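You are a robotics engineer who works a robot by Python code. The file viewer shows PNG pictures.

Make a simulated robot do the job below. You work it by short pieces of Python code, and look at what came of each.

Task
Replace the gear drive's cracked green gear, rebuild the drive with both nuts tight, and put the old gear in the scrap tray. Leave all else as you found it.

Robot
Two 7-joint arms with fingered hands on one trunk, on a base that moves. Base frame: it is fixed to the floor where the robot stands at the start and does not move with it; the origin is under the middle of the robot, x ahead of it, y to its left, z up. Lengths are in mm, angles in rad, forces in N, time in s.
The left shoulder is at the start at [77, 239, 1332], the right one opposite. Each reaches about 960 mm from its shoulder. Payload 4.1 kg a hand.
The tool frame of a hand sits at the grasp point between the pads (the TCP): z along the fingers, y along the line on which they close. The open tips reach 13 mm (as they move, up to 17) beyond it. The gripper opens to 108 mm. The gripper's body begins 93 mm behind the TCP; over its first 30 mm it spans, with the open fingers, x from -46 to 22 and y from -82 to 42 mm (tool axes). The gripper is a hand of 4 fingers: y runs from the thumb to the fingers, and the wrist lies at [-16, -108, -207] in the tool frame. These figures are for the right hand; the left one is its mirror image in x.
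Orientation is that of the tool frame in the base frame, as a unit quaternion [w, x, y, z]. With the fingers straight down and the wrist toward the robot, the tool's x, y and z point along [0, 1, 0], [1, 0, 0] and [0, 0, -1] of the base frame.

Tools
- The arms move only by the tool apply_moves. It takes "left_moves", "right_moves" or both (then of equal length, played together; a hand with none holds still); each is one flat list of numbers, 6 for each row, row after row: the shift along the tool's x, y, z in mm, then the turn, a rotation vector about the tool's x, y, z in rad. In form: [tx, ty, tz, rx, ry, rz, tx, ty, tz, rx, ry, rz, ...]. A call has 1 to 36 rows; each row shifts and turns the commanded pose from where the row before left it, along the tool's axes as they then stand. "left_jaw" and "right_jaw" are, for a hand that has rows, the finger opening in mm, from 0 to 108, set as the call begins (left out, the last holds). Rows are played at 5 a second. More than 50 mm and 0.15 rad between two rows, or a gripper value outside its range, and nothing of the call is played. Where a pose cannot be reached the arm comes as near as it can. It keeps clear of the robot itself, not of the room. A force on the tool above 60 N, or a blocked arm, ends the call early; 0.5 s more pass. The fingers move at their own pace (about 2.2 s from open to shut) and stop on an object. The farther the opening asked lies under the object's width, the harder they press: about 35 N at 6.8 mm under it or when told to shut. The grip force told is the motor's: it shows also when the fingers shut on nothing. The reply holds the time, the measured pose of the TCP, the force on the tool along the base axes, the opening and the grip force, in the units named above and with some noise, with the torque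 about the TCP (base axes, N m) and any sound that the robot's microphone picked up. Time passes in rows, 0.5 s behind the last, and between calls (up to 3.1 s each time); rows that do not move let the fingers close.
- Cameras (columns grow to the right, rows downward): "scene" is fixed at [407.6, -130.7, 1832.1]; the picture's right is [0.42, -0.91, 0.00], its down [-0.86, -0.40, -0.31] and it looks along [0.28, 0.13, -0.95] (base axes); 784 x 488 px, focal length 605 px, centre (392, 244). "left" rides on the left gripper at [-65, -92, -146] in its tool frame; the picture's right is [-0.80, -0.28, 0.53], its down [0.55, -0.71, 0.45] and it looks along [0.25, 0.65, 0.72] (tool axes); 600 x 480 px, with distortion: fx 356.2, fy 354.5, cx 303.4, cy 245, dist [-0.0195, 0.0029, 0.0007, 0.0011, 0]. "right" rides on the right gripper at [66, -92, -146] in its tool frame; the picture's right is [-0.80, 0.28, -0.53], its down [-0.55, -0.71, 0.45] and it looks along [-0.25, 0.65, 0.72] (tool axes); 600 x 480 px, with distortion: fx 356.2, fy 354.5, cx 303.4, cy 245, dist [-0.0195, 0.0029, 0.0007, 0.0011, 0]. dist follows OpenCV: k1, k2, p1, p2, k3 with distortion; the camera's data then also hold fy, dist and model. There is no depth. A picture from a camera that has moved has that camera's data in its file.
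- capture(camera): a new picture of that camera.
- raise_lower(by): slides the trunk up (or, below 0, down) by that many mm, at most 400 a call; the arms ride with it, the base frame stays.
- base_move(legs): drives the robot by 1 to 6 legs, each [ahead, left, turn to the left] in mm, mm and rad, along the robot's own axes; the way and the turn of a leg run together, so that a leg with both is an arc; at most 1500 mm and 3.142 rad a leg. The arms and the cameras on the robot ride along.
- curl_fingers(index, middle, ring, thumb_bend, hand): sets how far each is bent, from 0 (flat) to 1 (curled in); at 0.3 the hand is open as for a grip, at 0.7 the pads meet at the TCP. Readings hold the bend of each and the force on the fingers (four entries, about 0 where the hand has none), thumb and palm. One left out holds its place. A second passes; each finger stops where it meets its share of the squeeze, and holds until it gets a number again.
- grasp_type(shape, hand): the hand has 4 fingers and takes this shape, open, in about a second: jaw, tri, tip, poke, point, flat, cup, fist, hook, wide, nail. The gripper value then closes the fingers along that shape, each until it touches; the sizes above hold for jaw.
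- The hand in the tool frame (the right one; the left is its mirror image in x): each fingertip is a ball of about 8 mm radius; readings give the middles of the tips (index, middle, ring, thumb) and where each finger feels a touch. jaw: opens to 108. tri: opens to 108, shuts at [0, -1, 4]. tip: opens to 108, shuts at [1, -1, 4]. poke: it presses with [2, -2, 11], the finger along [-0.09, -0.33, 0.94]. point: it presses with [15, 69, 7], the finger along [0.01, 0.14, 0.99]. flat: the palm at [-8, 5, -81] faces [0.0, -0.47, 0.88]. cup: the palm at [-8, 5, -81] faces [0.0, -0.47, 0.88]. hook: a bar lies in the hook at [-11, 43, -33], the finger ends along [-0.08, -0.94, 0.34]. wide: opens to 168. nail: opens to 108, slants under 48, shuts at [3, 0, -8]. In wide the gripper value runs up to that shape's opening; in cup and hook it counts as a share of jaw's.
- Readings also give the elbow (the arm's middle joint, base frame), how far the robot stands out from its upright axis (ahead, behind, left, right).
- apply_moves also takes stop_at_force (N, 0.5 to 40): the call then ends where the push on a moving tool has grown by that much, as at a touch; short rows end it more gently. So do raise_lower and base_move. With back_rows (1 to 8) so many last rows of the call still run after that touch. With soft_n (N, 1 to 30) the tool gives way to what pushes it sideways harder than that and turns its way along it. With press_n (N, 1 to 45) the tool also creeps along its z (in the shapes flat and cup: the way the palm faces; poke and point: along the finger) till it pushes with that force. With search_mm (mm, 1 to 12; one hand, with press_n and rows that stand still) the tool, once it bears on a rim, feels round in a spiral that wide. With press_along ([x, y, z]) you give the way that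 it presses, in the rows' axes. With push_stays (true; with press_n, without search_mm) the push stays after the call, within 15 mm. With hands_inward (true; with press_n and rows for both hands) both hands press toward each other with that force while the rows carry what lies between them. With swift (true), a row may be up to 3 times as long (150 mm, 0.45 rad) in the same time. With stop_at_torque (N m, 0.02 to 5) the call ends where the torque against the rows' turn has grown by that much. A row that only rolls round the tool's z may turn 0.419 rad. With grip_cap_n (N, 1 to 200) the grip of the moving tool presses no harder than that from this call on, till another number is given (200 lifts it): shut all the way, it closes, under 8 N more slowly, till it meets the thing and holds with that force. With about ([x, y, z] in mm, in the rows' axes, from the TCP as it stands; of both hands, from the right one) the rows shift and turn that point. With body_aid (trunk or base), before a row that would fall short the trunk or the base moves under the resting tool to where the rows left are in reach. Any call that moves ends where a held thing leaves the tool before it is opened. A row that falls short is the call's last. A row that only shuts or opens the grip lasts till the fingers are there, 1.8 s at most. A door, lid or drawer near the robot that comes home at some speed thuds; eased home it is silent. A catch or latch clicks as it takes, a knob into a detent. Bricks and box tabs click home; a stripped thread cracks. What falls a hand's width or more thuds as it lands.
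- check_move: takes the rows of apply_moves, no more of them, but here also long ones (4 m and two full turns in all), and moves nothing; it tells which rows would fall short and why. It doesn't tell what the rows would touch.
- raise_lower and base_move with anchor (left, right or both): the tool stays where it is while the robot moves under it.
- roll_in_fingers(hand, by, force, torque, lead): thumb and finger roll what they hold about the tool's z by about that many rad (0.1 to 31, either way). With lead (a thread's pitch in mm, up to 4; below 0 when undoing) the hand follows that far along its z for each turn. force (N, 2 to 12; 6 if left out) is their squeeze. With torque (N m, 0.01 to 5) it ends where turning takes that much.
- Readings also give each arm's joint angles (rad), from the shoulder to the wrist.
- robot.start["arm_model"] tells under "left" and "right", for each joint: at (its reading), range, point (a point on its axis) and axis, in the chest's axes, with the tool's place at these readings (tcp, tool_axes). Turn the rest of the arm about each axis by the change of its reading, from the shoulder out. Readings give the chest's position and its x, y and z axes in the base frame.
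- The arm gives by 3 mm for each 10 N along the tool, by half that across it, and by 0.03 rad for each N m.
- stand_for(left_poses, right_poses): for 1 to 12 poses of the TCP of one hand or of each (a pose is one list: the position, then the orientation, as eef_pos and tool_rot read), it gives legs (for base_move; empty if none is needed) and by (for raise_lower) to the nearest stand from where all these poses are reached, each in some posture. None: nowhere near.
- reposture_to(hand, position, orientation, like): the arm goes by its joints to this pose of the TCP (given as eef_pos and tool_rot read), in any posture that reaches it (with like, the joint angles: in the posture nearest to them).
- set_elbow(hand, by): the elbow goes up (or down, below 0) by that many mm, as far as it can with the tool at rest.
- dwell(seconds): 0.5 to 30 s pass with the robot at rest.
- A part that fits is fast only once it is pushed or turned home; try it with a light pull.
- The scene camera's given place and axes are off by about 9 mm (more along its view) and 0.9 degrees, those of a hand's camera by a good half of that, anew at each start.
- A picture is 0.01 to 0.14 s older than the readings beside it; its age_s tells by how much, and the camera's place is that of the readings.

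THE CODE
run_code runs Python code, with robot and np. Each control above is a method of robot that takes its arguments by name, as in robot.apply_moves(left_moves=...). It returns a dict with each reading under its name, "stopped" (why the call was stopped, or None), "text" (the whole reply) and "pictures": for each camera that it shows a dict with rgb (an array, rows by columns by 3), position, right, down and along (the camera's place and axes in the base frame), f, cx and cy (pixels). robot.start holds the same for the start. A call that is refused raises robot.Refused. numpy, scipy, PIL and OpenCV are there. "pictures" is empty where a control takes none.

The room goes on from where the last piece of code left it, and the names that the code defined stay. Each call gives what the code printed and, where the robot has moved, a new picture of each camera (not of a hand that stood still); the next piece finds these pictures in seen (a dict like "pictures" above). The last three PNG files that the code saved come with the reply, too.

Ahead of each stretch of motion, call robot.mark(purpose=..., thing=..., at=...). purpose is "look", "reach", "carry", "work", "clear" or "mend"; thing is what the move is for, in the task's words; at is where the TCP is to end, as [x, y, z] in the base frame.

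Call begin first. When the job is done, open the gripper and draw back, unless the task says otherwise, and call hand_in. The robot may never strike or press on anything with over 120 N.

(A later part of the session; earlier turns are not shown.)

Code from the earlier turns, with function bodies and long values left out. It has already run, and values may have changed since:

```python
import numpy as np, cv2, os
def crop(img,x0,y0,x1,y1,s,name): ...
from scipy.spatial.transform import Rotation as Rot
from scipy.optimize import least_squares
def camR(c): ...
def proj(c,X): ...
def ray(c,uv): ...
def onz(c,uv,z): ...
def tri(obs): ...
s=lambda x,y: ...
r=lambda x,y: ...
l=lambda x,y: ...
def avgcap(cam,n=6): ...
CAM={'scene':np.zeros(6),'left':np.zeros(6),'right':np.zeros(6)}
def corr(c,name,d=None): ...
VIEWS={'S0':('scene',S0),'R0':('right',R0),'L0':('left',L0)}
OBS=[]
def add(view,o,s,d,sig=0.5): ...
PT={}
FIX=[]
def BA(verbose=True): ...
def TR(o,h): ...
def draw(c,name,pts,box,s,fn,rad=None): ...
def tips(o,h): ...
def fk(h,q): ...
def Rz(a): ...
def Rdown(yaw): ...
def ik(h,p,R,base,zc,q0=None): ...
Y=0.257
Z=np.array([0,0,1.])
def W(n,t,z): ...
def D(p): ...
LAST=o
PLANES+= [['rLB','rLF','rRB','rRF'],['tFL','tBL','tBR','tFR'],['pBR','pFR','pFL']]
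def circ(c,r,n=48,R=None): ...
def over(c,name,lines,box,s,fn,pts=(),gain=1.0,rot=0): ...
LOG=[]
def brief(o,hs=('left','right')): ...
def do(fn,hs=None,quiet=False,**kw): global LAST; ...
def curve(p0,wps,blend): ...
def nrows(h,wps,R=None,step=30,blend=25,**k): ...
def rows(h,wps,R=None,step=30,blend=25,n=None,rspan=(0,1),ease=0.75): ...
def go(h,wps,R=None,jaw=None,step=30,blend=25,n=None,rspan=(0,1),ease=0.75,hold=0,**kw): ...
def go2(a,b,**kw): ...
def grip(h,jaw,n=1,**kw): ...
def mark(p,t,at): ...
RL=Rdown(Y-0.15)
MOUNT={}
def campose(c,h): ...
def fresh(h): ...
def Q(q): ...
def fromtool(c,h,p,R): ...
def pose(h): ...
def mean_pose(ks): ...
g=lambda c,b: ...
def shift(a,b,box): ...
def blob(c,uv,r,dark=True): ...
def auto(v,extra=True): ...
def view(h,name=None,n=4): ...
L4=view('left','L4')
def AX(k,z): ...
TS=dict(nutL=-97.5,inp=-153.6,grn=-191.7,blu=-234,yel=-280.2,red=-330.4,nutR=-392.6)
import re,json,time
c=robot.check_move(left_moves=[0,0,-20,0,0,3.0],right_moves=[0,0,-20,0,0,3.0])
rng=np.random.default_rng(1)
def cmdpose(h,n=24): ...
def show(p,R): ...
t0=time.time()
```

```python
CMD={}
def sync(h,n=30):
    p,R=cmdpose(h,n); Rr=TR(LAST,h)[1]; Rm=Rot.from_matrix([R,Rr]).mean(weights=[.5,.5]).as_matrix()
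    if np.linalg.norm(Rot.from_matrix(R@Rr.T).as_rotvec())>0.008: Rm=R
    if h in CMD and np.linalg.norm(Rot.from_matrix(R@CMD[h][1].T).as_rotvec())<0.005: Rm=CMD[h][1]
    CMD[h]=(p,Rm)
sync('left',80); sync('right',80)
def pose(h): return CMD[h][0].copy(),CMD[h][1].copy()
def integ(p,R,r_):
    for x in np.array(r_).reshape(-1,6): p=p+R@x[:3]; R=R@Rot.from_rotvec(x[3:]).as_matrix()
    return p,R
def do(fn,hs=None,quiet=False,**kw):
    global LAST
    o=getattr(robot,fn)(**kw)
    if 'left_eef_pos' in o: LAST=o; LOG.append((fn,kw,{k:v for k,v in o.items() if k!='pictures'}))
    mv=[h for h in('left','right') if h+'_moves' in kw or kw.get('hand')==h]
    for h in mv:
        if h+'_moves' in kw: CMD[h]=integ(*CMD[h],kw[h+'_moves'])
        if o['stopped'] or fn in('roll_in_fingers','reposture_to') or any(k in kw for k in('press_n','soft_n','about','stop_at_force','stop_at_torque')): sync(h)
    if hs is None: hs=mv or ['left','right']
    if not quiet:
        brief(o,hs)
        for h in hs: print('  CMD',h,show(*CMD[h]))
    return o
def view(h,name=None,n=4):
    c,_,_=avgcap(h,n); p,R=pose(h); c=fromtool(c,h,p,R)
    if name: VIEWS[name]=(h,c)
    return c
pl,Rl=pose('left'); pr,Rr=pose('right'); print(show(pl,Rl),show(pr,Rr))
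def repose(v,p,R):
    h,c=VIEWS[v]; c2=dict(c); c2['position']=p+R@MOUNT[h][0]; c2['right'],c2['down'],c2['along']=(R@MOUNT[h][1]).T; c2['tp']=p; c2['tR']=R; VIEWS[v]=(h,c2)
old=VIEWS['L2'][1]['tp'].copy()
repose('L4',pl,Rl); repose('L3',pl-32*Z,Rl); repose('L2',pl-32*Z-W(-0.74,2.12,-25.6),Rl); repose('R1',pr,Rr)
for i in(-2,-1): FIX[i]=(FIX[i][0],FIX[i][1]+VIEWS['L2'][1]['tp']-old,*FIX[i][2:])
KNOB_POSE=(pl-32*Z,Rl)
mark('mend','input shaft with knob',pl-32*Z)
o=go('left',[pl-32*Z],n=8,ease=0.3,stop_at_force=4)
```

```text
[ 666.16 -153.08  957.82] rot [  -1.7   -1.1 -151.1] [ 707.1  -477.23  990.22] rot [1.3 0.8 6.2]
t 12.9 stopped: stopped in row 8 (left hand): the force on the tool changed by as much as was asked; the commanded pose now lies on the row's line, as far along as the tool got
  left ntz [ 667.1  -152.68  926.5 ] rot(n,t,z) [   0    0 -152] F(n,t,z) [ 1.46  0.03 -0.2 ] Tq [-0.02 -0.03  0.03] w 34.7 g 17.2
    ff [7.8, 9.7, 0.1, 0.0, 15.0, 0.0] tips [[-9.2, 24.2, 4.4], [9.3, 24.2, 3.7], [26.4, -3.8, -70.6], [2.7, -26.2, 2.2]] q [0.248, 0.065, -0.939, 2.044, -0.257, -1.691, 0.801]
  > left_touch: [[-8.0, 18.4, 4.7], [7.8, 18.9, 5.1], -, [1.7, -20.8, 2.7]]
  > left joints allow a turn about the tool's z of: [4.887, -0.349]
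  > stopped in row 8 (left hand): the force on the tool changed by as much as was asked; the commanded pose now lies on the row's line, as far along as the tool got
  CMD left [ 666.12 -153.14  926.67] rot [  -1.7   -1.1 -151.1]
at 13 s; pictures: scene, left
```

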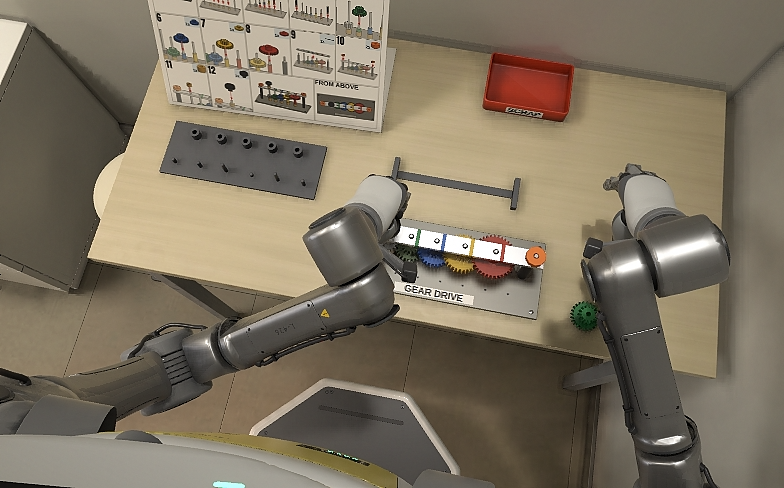

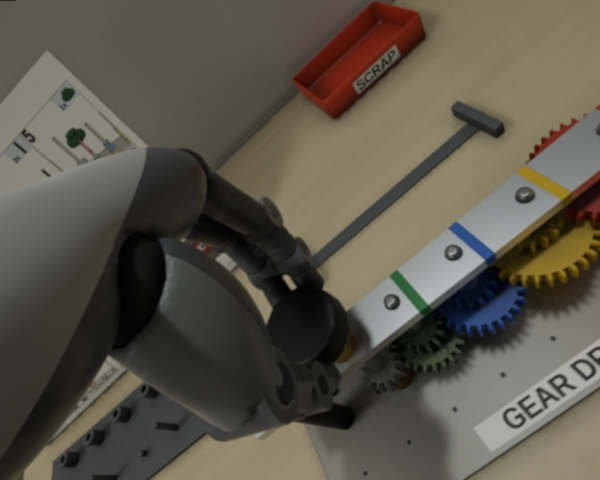

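```python
VS={'L0':0.8,'R0':0.8,'L1':1.0}
import inspect
def BA(verbose=True,only=None):
    names=sorted({q[1] for q in OBS if sum(p[1]==q[1] for p in OBS)>1})
    for n in names:
        if n not in PT: PT[n]=tri([(corr(VIEWS[v][1],VIEWS[v][0]),uv) for v,k,uv,s in OBS if k==n])[0]
    cn=['scene','left','right']; vs=[v for v in VIEWS if VIEWS[v][0]!='scene']
    x0=np.r_[np.concatenate([CAM[c] for c in cn]),np.zeros(6*len(vs)),np.concatenate([PT[n] for n in names])]
    idx={n:i for i,n in enumerate(names)}
    byv={v:[q for q in OBS if q[0]==v and q[1] in idx] for v in VIEWS}
    def f(x,rep=False):
        Dd={c:x[6*i:6*i+6] for i,c in enumerate(cn)}; E={v:x[18+6*i:24+6*i] for i,v in enumerate(vs)}
        X=x[18+6*len(vs):].reshape(-1,3); res=[]
        for v,(nm,c) in VIEWS.items():
            cc=corr(c,nm,Dd[nm]+E.get(v,0)); q=byv[v]
            if q:
                e=proj(cc,X[[idx[a[1]] for a in q]])-np.array([a[2] for a in q]); res.append((e/np.array([a[3] for a in q])[:,None]).ravel())
                if rep: print(v,'rms %.2f'%np.sqrt((e**2).mean()),[(a[1],b.round(1).tolist()) for a,b in zip(q,e) if abs(b).max()>1.3],(E[v]*[1,1,1,1e3,1e3,1e3]).round(1) if v in E else '')
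            for vv,Xk,uv,s in FIX:
                if vv==v:
                    e=proj(corr(c,nm,Dd[nm]),Xk)[0]-uv; res.append(e/s)
        for c in cn:
            k=1 if c=='scene' else .6
            res.append(Dd[c]/(k*np.array([5,5,8,.009,.009,.009])))
        for v in vs: res.append(E[v]/np.array([VS.get(v,.35)]*3+[.0015]*3))
        for pl in PLANES:
            z=np.array([X[idx[n],2] for n in pl if n in idx])
            if len(z)>1: res.append((z-z.mean())/0.2)
        return np.concatenate(res)
    sol=least_squares(f,x0,x_scale='jac',loss='soft_l1',f_scale=2.5,max_nfev=15); x=sol.x
    for i,c in enumerate(cn): CAM[c]=x[6*i:6*i+6]
    X=x[18+6*len(vs):].reshape(-1,3)
    C=np.linalg.pinv(sol.jac.T@sol.jac); sd=np.sqrt(np.diag(C))
    for n in names: PT[n]=X[idx[n]]
    if verbose:
        f(x,True)
        for i,c in enumerate(cn): print(c,CAM[c][:3],np.degrees(CAM[c][3:]),'sd',sd[6*i:6*i+3],np.degrees(sd[6*i+3:6*i+6]))
    sd={n:sd[18+6*len(vs):].reshape(-1,3)[idx[n]] for n in names}
    for n in only or ['nutL','knob','grn','blu','yel','red','nutR','new','h1','h8']: print(n,D(PT[n]),sd[n])
    return sd
sd=BA()
def go(h,wps,R=None,jaw=None,step=30,blend=25,n=None,rspan=(0,1),ease=0.75,hold=0,pre=0,**kw):
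    r_=[0.]*6*pre+rows(h,wps,R,step,blend,n,rspan,ease)+[0.]*6*hold
    kw[h+'_moves']=r_
    if jaw is not None: kw[h+'_jaw']=float(jaw)
    return do('apply_moves',**kw)
def go2(a,b,**kw):
    f=lambda x:{k:v for k,v in x.items() if k not in('jaw','pre')}
    n=max(nrows('left',**f(a))+a.get('pre',0),nrows('right',**f(b))+b.get('pre',0))
    for h,x in(('left',a),('right',b)):
        kw[h+'_moves']=[0.]*6*x.get('pre',0)+rows(h,n=n-x.get('pre',0),**f(x))
        if x.get('jaw') is not None: kw[h+'_jaw']=float(x['jaw'])
    return do('apply_moves',**kw)
RR=Rdown(Y)
nL=PT['nutL'].copy(); nR=PT['nutR'].copy(); p,_=pose('left')
mark('reach','nuts',nL+45*Z)
o=go2(dict(wps=[p+30*Z,nL+48*Z],R=Rdown(Y-0.15),jaw=58,pre=2,blend=20),dict(wps=[nR+48*Z],R=RR))
o=do('grasp_type',shape='tip',hand='left')
o=do('grasp_type',shape='tip',hand='right')
```

```text
S0 rms 0.20 [] 
R0 rms 0.24 [] [ 0.2  0.6 -0.7  0.7 -0.3 -0.1]
L0 rms 0.32 [('knob', [-1.5, -0.1])] [-0.4 -0.6  0.1  0.7 -0.5 -0. ]
R1 rms 0.21 [] [-0.1 -0.1  0.1 -0.9  0.1  0.5]
L1 rms 0.21 [] [ 0.8  0.  -0.8  0.3  0.3 -0.6]
L2 rms 0.18 [] [-0.1  0.   0.  -0.5 -0.4  0.6]
L3 rms 0.15 [] [-0.  -0.   0.   0.2 -0.2 -0.1]
L4 rms 0.06 [] [ 0.   0.1  0.1 -0.2  0.1  0.2]
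scene [-1.14  2.77  6.44] [-0.36 -0.82 -0.64] sd [3.07 3.08 2.44] [0.17 0.17 0.14]
left [ 0.38 -3.07  4.57] [ 0.3  -0.42 -0.  ] sd [0.73 0.7  1.76] [0.14 0.14 0.13]
right [-0.91 -1.39 -7.47] [ 0.17 -0.1   0.32] sd [0.94 0.87 1.93] [0.15 0.16 0.13]
nutL [666.5  -97.46 905.24] [1.35 0.96 1.76]
knob [ 665.92 -153.25  931.43] [1.47 0.91 2.05]
grn [ 666.44 -191.13  890.71] [1.4  0.76 1.76]
blu [ 666.69 -233.43  890.65] [1.47 0.71 1.76]
yel [ 666.81 -279.58  890.73] [1.52 0.68 1.76]
red [ 666.79 -329.76  890.77] [1.65 0.7  1.76]
nutR [ 666.57 -391.67  905.27] [1.61 0.68 1.75]
new [ 614.71 -508.51  805.46] [2.31 1.08 2.88]
h1 [627.14 -92.18 789.29] [1.34 0.98 1.95]
h8 [ 627.03 -372.12  789.33] [1.6  0.76 1.95]
t 15.4 stopped: None
  left ntz [666.7  -97.57 952.6 ] rot(n,t,z) [  -2   -1 -144] F(n,t,z) [-0.18 -0.68  0.9 ] Tq [-0.03  0.01 -0.01] w 57.2 g 0.0
    ff [0.1, 0.0, 0.0, 0.0, 0.0, 0.1] tips [[-9.5, 36.0, 3.8], [9.6, 36.5, 5.1], [26.2, -8.3, -60.0], [4.4, -37.7, 3.0]] q [0.3, 0.23, -0.923, 2.21, -0.126, -1.77, 0.862]
  right ntz [ 666.56 -391.59  953.3 ] rot(n,t,z) [ 2  1 -3] F(n,t,z) [ 0.05  0.19 -0.4 ] Tq [-0.03  0.02  0.01] w 107.8 g 0.1
    ff [0.0, 0.0, 0.1, 0.0, 0.0, 0.0] tips [[9.3, 61.3, 3.6], [-9.8, 62.4, 4.5], [-28.5, 62.3, 0.0], [-6.9, -61.2, 2.1]] q [-0.016, 0.475, -0.354, 2.398, 0.126, -1.614, 0.581]
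  > left joints allow a turn about the tool's z of: [4.887, -0.698]
  > right joints allow a turn about the tool's z of: [1.222, -4.712]
  CMD left [666.5  -97.46 953.24] rot [  -0.    0. -150.]
  CMD right [ 666.57 -391.67  953.27] rot [-0.  0. -0.]
t 16.3 stopped: None
  left ntz [666.7  -97.57 952.6 ] rot(n,t,z) [  -2   -1 -144] F(n,t,z) [-0.86 -0.91 -0.7 ] Tq [0.03 0.   0.  ] w 101.3 g 0.0
    ff [0.0, 0.0, 0.0, 0.0, 0.1, 0.0] tips [[-0.6, 61.2, 2.4], [9.9, -3.7, -49.8], [26.2, -8.3, -60.0], [6.9, -60.7, 2.9]] q [0.3, 0.23, -0.923, 2.21, -0.126, -1.77, 0.862]
  CMD left [666.5  -97.46 953.24] rot [  -0.    0. -150.]
t 17.5 stopped: None
  right ntz [ 666.8  -391.86  953.3 ] rot(n,t,z) [ 0  3 -3] F(n,t,z) [ 0.13  0.48 -0.4 ] Tq [ 0.02 -0.06  0.01] w 99.8 g 0.0
    ff [0.1, 0.0, 0.0, 0.0, 0.0, 0.0] tips [[0.1, 61.5, 2.9], [-9.9, -2.8, -45.7], [-27.8, -8.2, -56.4], [-6.9, -61.2, 2.1]] q [-0.016, 0.475, -0.353, 2.398, 0.126, -1.614, 0.581]
  CMD right [ 666.57 -391.67  953.27] rot [-0.  0. -0.]
at 18 s; pictures: scene, right, left
```

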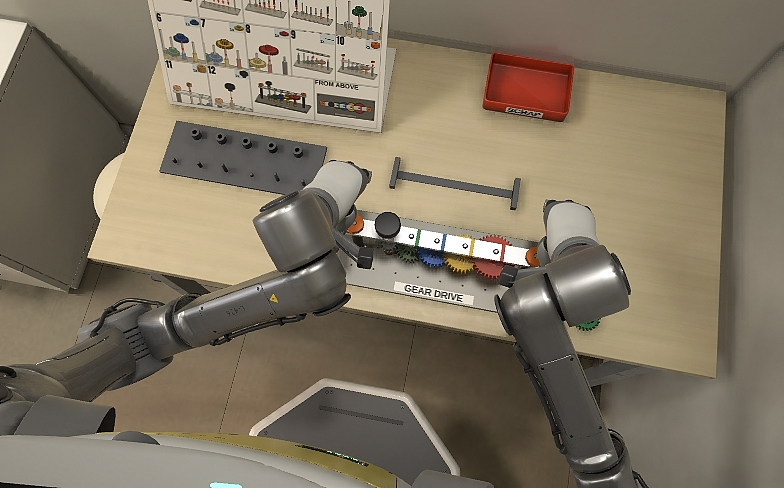

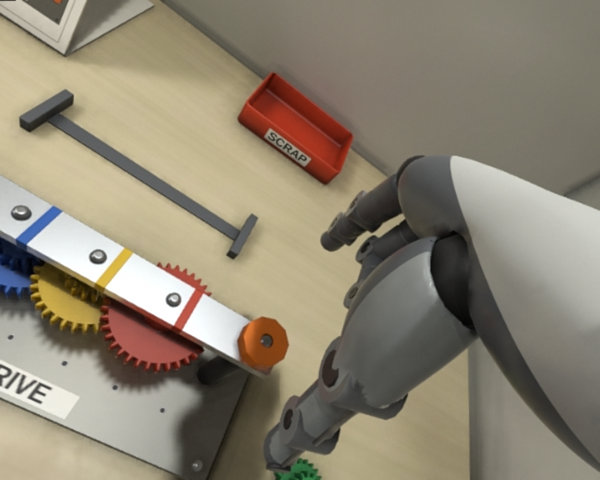

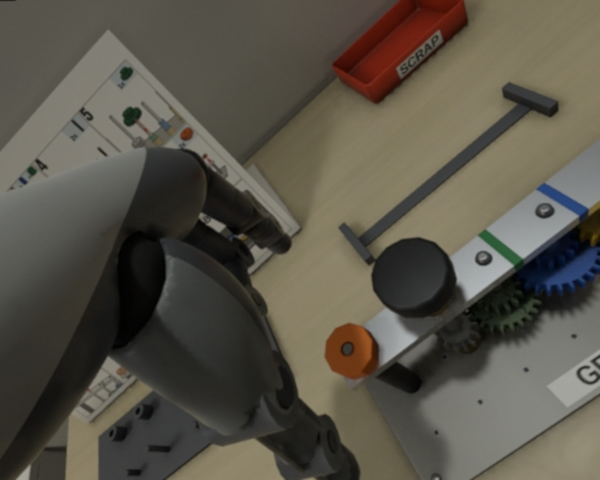

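```python
L5=view('left','L5'); R2=view('right','R2'); auto('L5'); auto('R2')
pp=[PT[k] for k in PT]
over(L5,'left',[circ(PT['nutL'],15)],(310,200,600,480),4,'a.png',gain=1.4,pts=pp)
over(R2,'right',[circ(PT['nutR'],15)],(0,190,330,480),3.6,'b.png',gain=1.1,pts=pp)
over(R2,'right',[],(0,60,370,270),3.5,'c.png',gain=1.1,pts=pp)
```

```text
L5 {'h1': [-0.4, 0.3], 'h2': [-0.1, 0.3], 'h3': [0.4, 0.4], 'h4': [0.8, 0.6], 'lTL': [-0.0, 0.1]}
R2 {'h5': [1.5, 0.5], 'h6': [1.4, 0.2], 'h8': [0.8, -0.6], 'lTR': [1.3, -0.5]}
at 23 s; pictures: a.png, b.png, c.png
```

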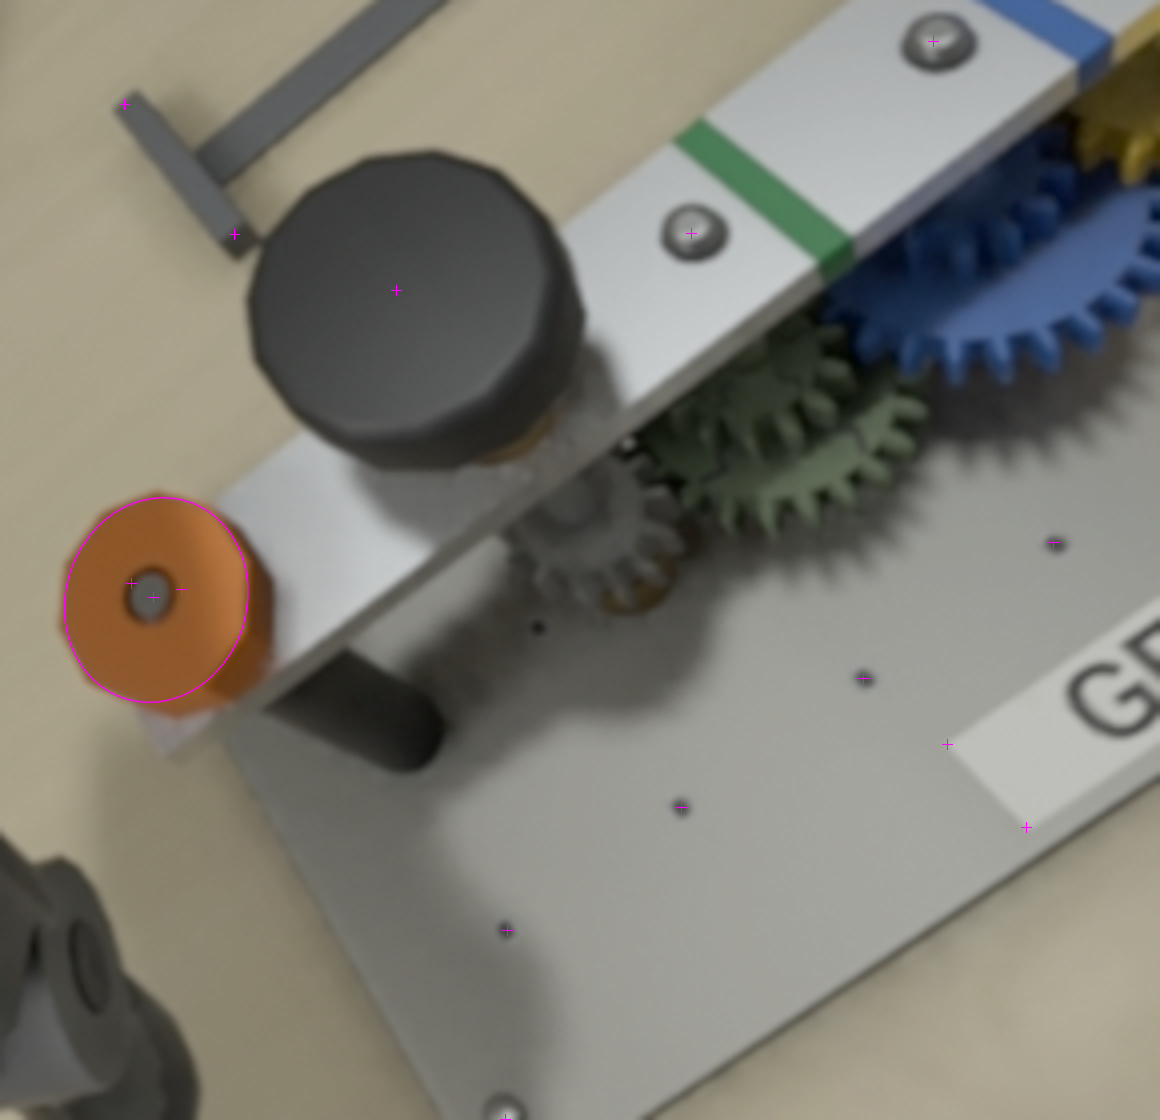

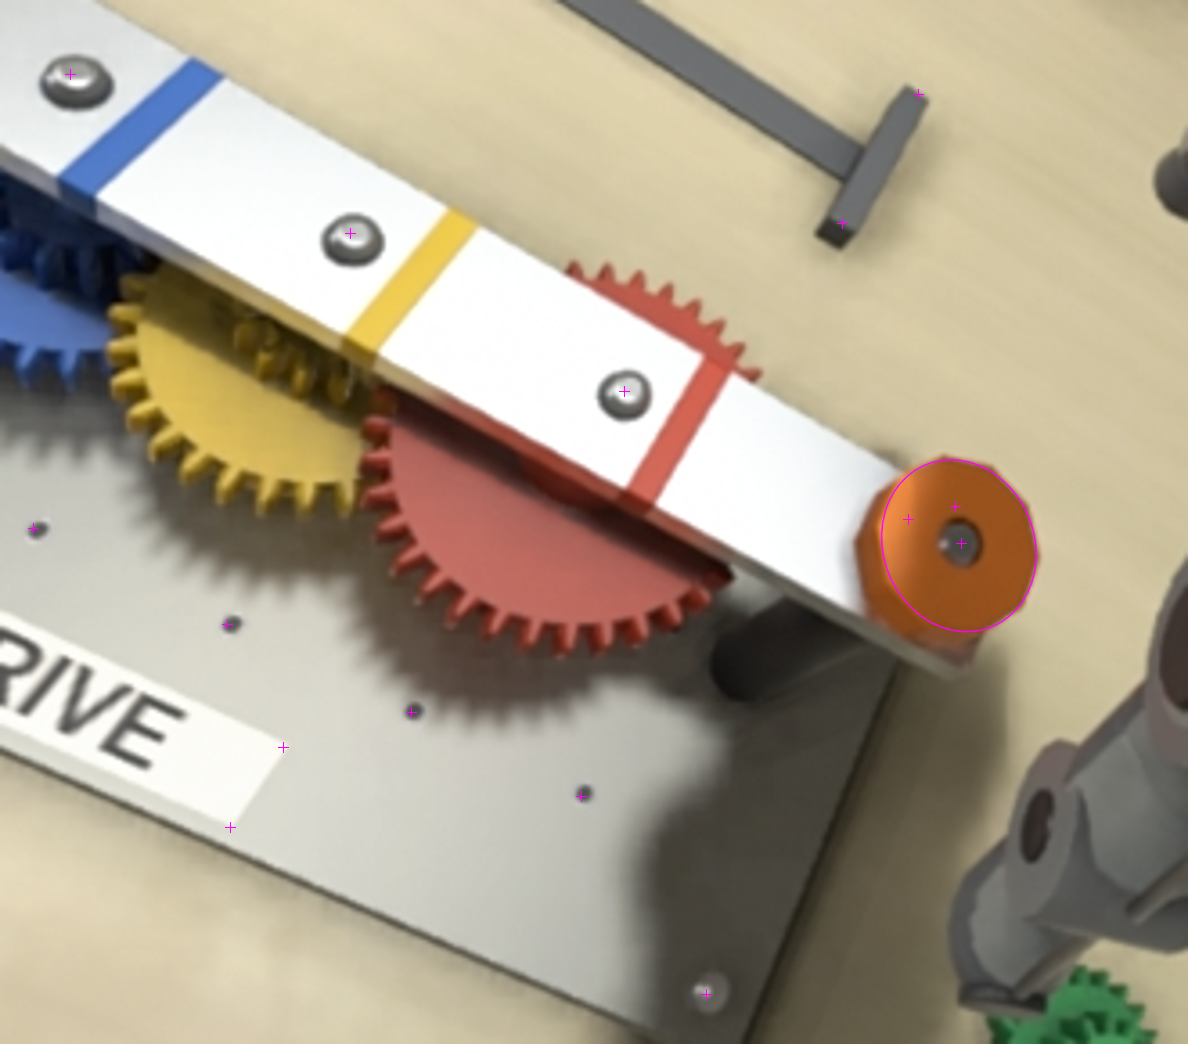

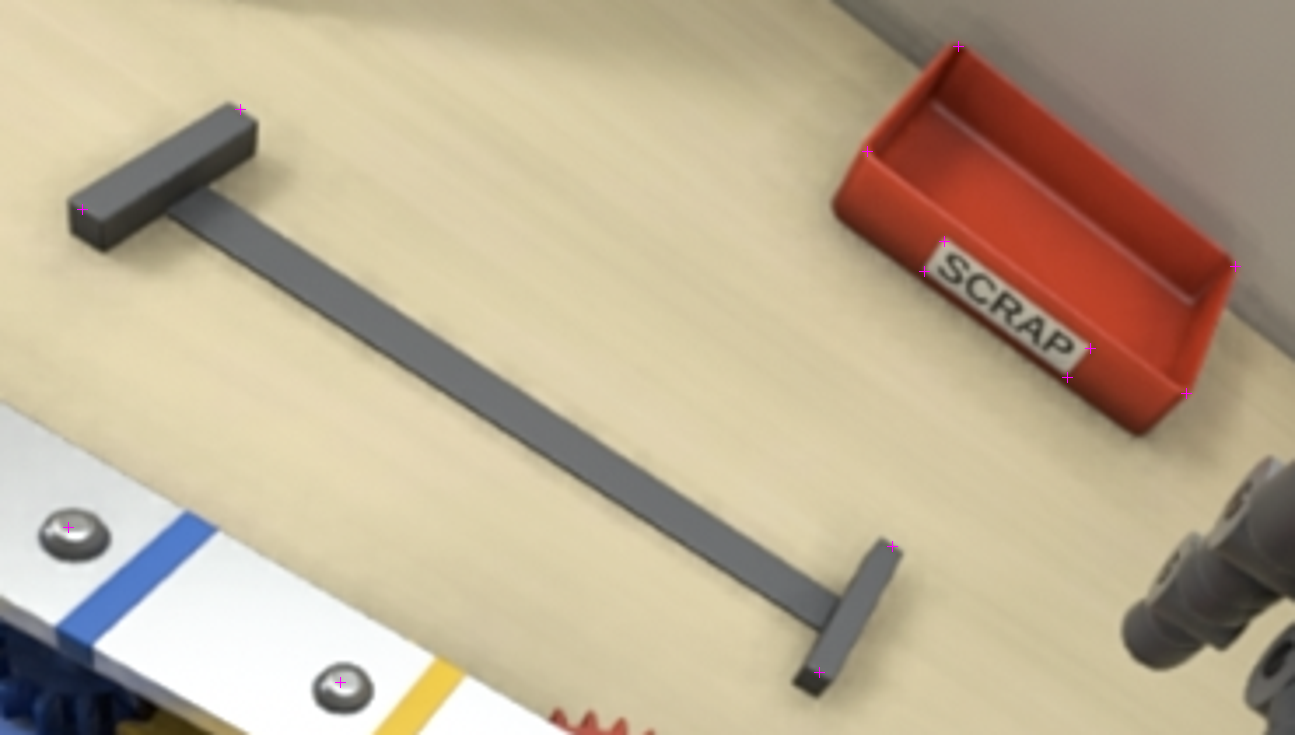

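```python
add('L5',(310,200),4,dict(nutL=(151,595),grn=(694,232),blu=(938,42),rLB=(124,100),rLF=(236,233)))
add('L5',(310,200),4,dict(knob=(397,292)),1.0)
add('R2',(0,190),3.6,dict(nutR=(961,543),red=(625,394),yel=(353,239),blu=(76,80),h7=(414,711),scFR=(709,992),lBR=(233,827)))
add('R2',(0,60),3.5,dict(rLB=(243,110),rLF=(85,211),rRB=(892,546),rRF=(815,674),sTL=(945,240),sTR=(1092,348),sBR=(1069,376),sBL=(923,270)))
FIX.append(('R2',pose('right')[0]+pose('right')[1]@np.array(LAST['right_fingertips'][0]),np.array([1159/3.5,60+632/3.5]),2.0))
sd=BA()
nL=PT['nutL'].copy(); nR=PT['nutR'].copy()
gL=nL-3.5*Z-RL@np.array([1.0,0,0]); gR=nR-3.5*Z-RR@np.array([-1.0,0,0])
mark('reach','nuts',gL)
o=go2(dict(wps=[gL],R=RL,jaw=44,step=12),dict(wps=[gR],R=RR,jaw=44,step=12))
```

```text
S0 rms 0.20 [] 
R0 rms 0.27 [] [ 0.1  0.8 -0.4  1.4 -0.  -0.3]
L0 rms 0.32 [('knob', [-1.4, 0.1])] [-0.4 -0.7  0.   1.1 -0.3  0.1]
R1 rms 0.20 [] [-0.1  0.   0.3 -0.7  0.6  0.2]
L1 rms 0.23 [] [ 0.6 -0.1 -1.3  0.6  0.4 -0.3]
L2 rms 0.20 [] [-0.   0.  -0.  -0.5 -0.3  1.1]
L3 rms 0.15 [] [-0.1 -0.  -0.   0.1 -0.   0.3]
L4 rms 0.06 [] [ 0.   0.1  0.  -0.2  0.3  0.6]
L5 rms 0.18 [] [ 0.1  0.   0.2 -0.7 -0.6 -1.9]
R2 rms 0.24 [] [ 0.  -0.2 -0.2 -0.8 -0.6  0.5]
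scene [-1.56  4.16  6.4 ] [-0.3  -0.8  -0.62] sd [2.97 3.04 2.31] [0.17 0.16 0.13]
left [ 0.71 -3.21  4.1 ] [ 0.26 -0.47  0.01] sd [0.7  0.67 1.61] [0.13 0.14 0.11]
right [-1.16 -2.32 -8.78] [ 0.03 -0.04  0.31] sd [0.76 0.72 1.72] [0.13 0.13 0.12]
nutL [666.12 -97.59 905.8 ] [1.25 0.84 1.59]
knob [ 665.48 -153.39  931.61] [1.39 0.78 1.91]
grn [ 665.86 -191.36  891.32] [1.31 0.66 1.61]
blu [ 665.98 -233.54  891.25] [1.35 0.6  1.61]
yel [ 666.04 -279.56  891.34] [1.4  0.58 1.61]
red [ 665.93 -329.52  891.39] [1.46 0.59 1.61]
nutR [ 666.08 -391.28  905.82] [1.47 0.6  1.58]
new [ 614.05 -508.25  806.18] [2.2  1.02 2.77]
h1 [626.6  -92.21 789.92] [1.25 0.87 1.79]
h8 [ 626.53 -371.84  789.98] [1.46 0.66 1.79]
t 25.1 stopped: None
  left ntz [667.03 -98.27 901.8 ] rot(n,t,z) [  -2   -1 -144] F(n,t,z) [ 0.12 -0.34  0.1 ] Tq [-0.01 -0.04  0.  ] w 47.0 g 5.2
    ff [0.0, 0.1, 0.0, 0.1, 0.0, 0.1] tips [[-0.6, 27.7, 3.8], [10.6, -3.8, -51.9], [26.2, -8.3, -60.0], [3.2, -33.2, 3.2]] q [0.236, 0.255, -0.953, 2.11, -0.169, -1.616, 0.887]
  right ntz [ 667.66 -388.57  902.2 ] rot(n,t,z) [ 0  3 -3] F(n,t,z) [ 0.63 -0.37 -0.5 ] Tq [ 0.02  0.   -0.02] w 47.6 g 14.7
    ff [0.0, 0.1, 0.0, 0.1, 0.0, 0.0] tips [[-0.5, 29.6, 4.3], [-9.0, -4.4, -49.8], [-26.8, -8.4, -60.0], [-2.6, -34.3, 3.1]] q [-0.084, 0.45, -0.389, 2.29, 0.059, -1.454, 0.567]
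  > left joints allow a turn about the tool's z of: [5.76, -0.873]
  > right joints allow a turn about the tool's z of: [1.396, -5.236]
  CMD left [665.97 -98.58 902.3 ] rot [  -0.   -0. -150.]
  CMD right [ 666.08 -390.28  902.32] rot [ 0. -0. -0.]
at 25 s; pictures: scene, right, left
```

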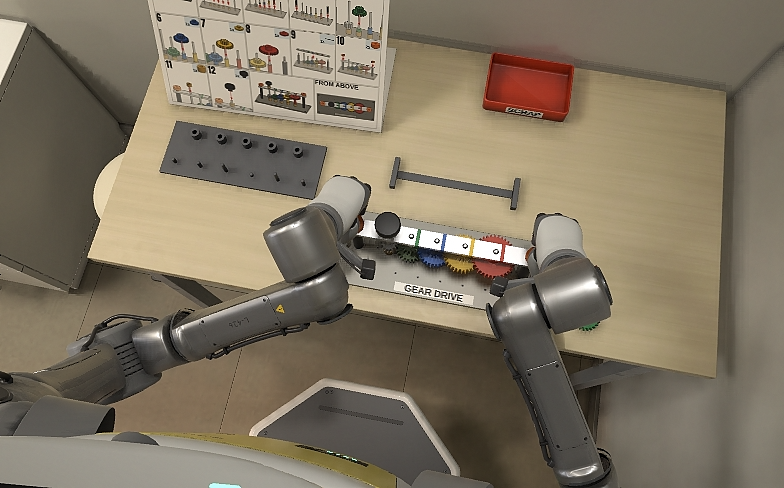

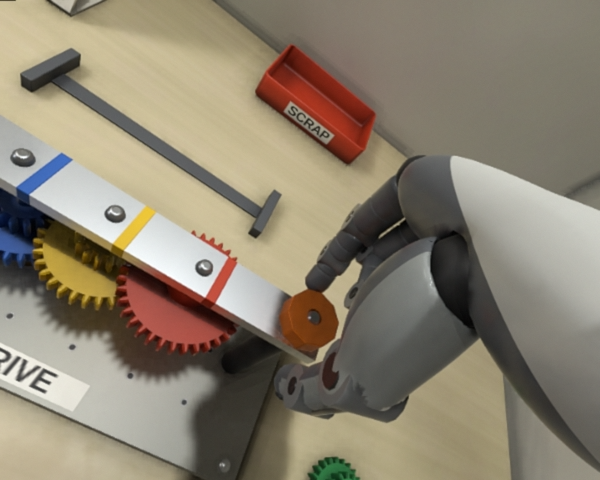

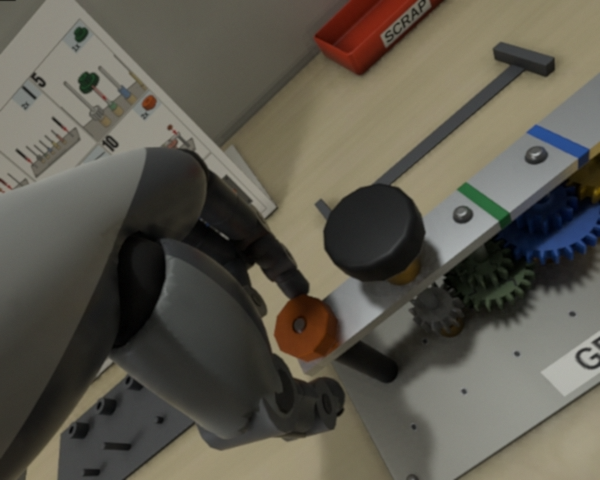

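```python
L6=view('left','L6'); R3=view('right','R3'); auto('L6'); auto('R3')
NUT0={'left':pose('left'),'right':pose('right')}
mark('work','left nut',pose('left')[0])
o=do('roll_in_fingers',hand='left',by=-6.3,force=8,lead=-1.5)
L7=view('left')
over(L6,'left',[circ(PT['nutL'],15)],(250,260,370,400),6,'a.png',gain=1.4,pts=[PT['nutL']])
over(L7,'left',[circ(PT['nutL'],15)],(250,260,370,400),6,'b.png',gain=1.4,pts=[PT['nutL']])
```

```text
L6 {'h1': [0.2, -0.2], 'h2': [0.2, -0.0], 'h3': [0.4, 0.2], 'h4': [0.6, 0.5], 'lTL': [-0.0, -0.1], 'lBL': [0.9, 0.4]}
R3 {'h6': [2.8, -0.0], 'h8': [2.5, -0.3]}
t 98.0 stopped: None
  left ntz [668.63 -94.56 905.5 ] rot(n,t,z) [  9  25 362] F(n,t,z) [-0.39 -0.31 -0.3 ] Tq [ 0.02 -0.01 -0.02] w 60.5 g 0.1
    ff [0.0, 0.0, 0.1, 0.0, 0.1, 0.1] tips [[-0.1, 36.5, 4.8], [10.6, -3.8, -51.9], [26.2, -8.3, -60.0], [3.5, -37.4, 3.1]] q [0.155, -0.017, -0.846, 1.946, -0.508, -1.817, 1.065]
  > left_mean force: [0.18, 0.32, -0.2]
  > right_mean force: [0.06, 0.03, -0.12]
  > fingers rolled: -5.777
  > strokes: 6
  CMD left [668.9  -94.25 905.73] rot [  6.6  22.1 364. ]
at 98 s; pictures: scene, right, left, a.png, b.png
```

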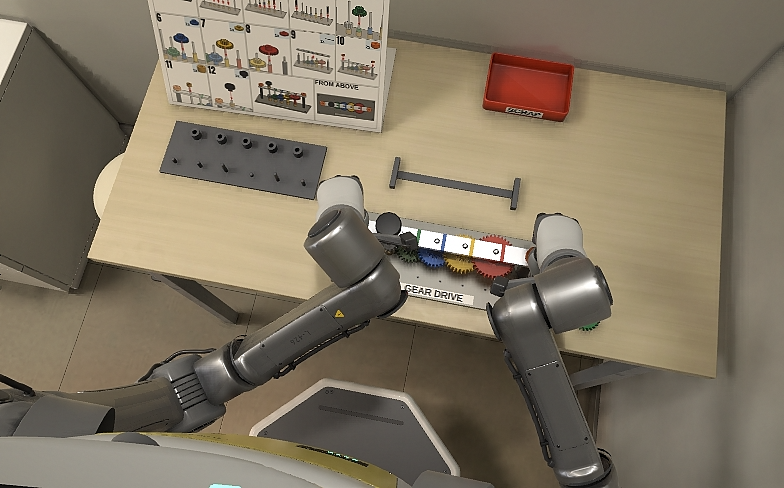

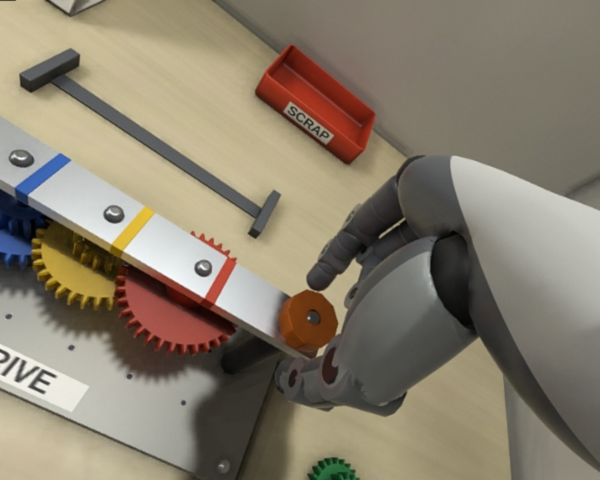

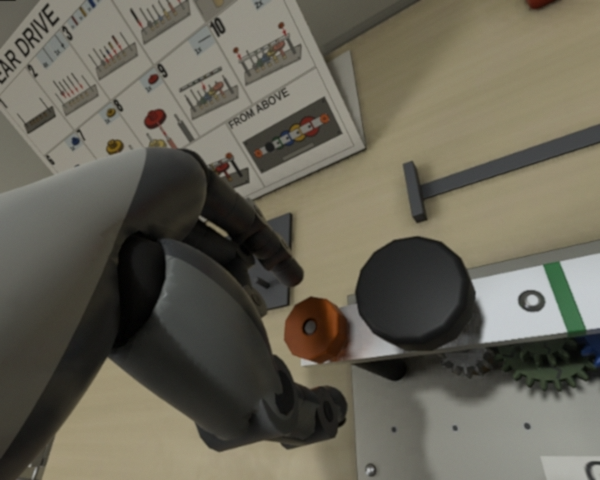

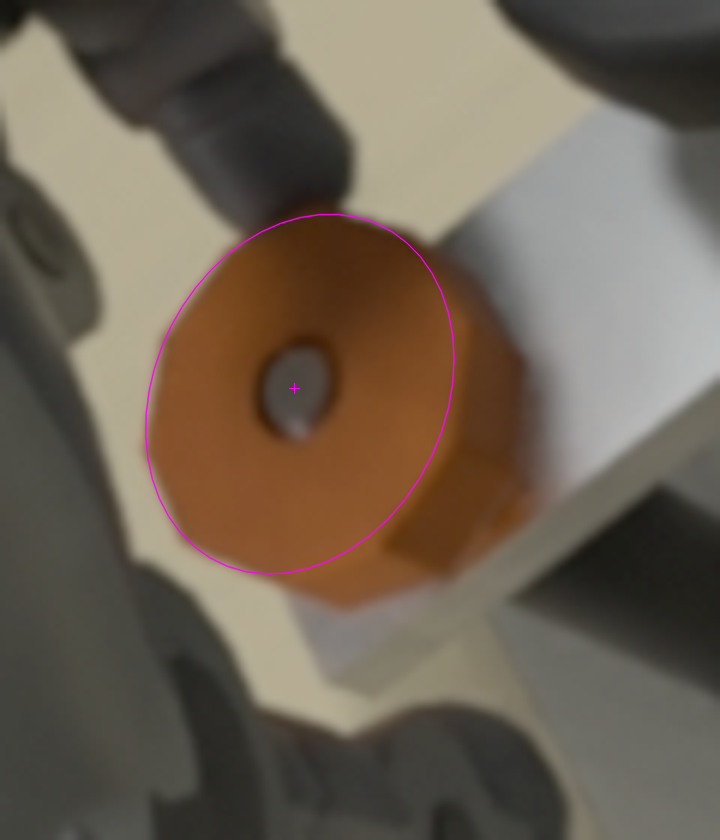

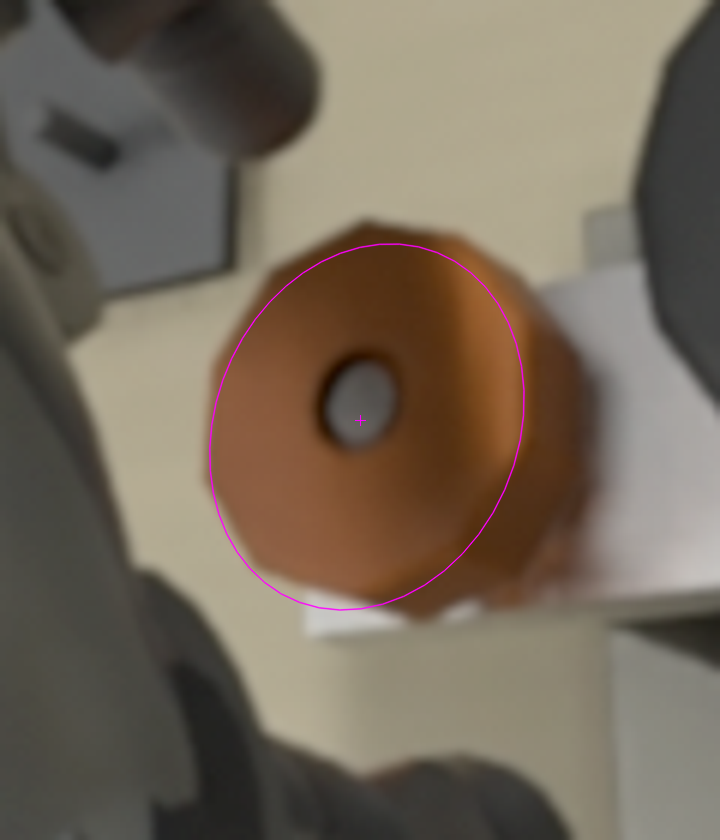

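```python
print(LOG[-1][2]['text'])
VIEWS['L7']=('left',L7); VS['L7']=1.0; VS['R3']=1.0
over(L7,'left',[circ(PT['nutL'],15)],(270,140,600,480),3.4,'a.png',gain=1.4,pts=[PT[k] for k in PT])
over(L7,'left',[],(0,0,380,210),3.5,'b.png',gain=1.4)
```

```text
time: 98.0
left_eef_pos: [670.7, 78.5, 905.5]
left_tool_rot: [-0.011, 0.458, 0.889, -0.007]
left_wrist_force: [-0.3, -0.4, -0.3]
left_mean force: [0.18, 0.32, -0.2]
left_torque: [0.02, 0.0, -0.02]
left_width: 60.5
left_grip_force: 0.1
left_shape: tip
left_bend: [0.48, 0.93, 0.95, 0.46]
left_finger forces: [0.0, 0.0, 0.1, 0.0, 0.1, 0.1]
left_fingertips: [[-0.1, 36.5, 4.8], [10.6, -3.8, -51.9], [26.2, -8.3, -60.0], [3.5, -37.4, 3.1]]
left_joint angles: [0.155, -0.017, -0.846, 1.946, -0.508, -1.817, 1.065]
left_elbow: [315.7, 164.9, 958.8]
right_eef_pos: [743.1, -206.7, 901.2]
right_tool_rot: [-0.001, 0.612, 0.791, -0.001]
right_wrist_force: [-0.1, 0.0, -0.3]
right_mean force: [0.06, 0.03, -0.12]
right_torque: [0.05, 0.02, 0.0]
right_width: 43.2
right_grip_force: 0.1
right_shape: tip
right_bend: [0.53, 0.93, 0.95, 0.54]
right_finger forces: [0.0, 0.1, 0.0, 0.0, 0.0, 0.0]
right_fingertips: [[-0.5, 30.0, 3.7], [-8.7, -4.2, -51.2], [-26.8, -8.4, -60.0], [-2.7, -29.5, 3.0]]
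right_joint angles: [-0.086, 0.45, -0.389, 2.286, 0.059, -1.449, 0.567]
right_elbow: [389.3, -435.1, 981.7]
trunk travel left (down, up): [-839.0, 101.0]
robot x, y, heading: [223.3, -69.7, 0.263]
stands out: [529.0, 289.0, 307.0, 472.0]
chest position: [227.6, -72.2, 1332.4]
chest axes: [[0.9657, 0.2597, -0.0021], [-0.2597, 0.9657, 0.0011], [0.0023, -0.0005, 1.0]]
fingers rolled: -5.777
strokes: 6
at 98 s; pictures: a.png, b.png
```

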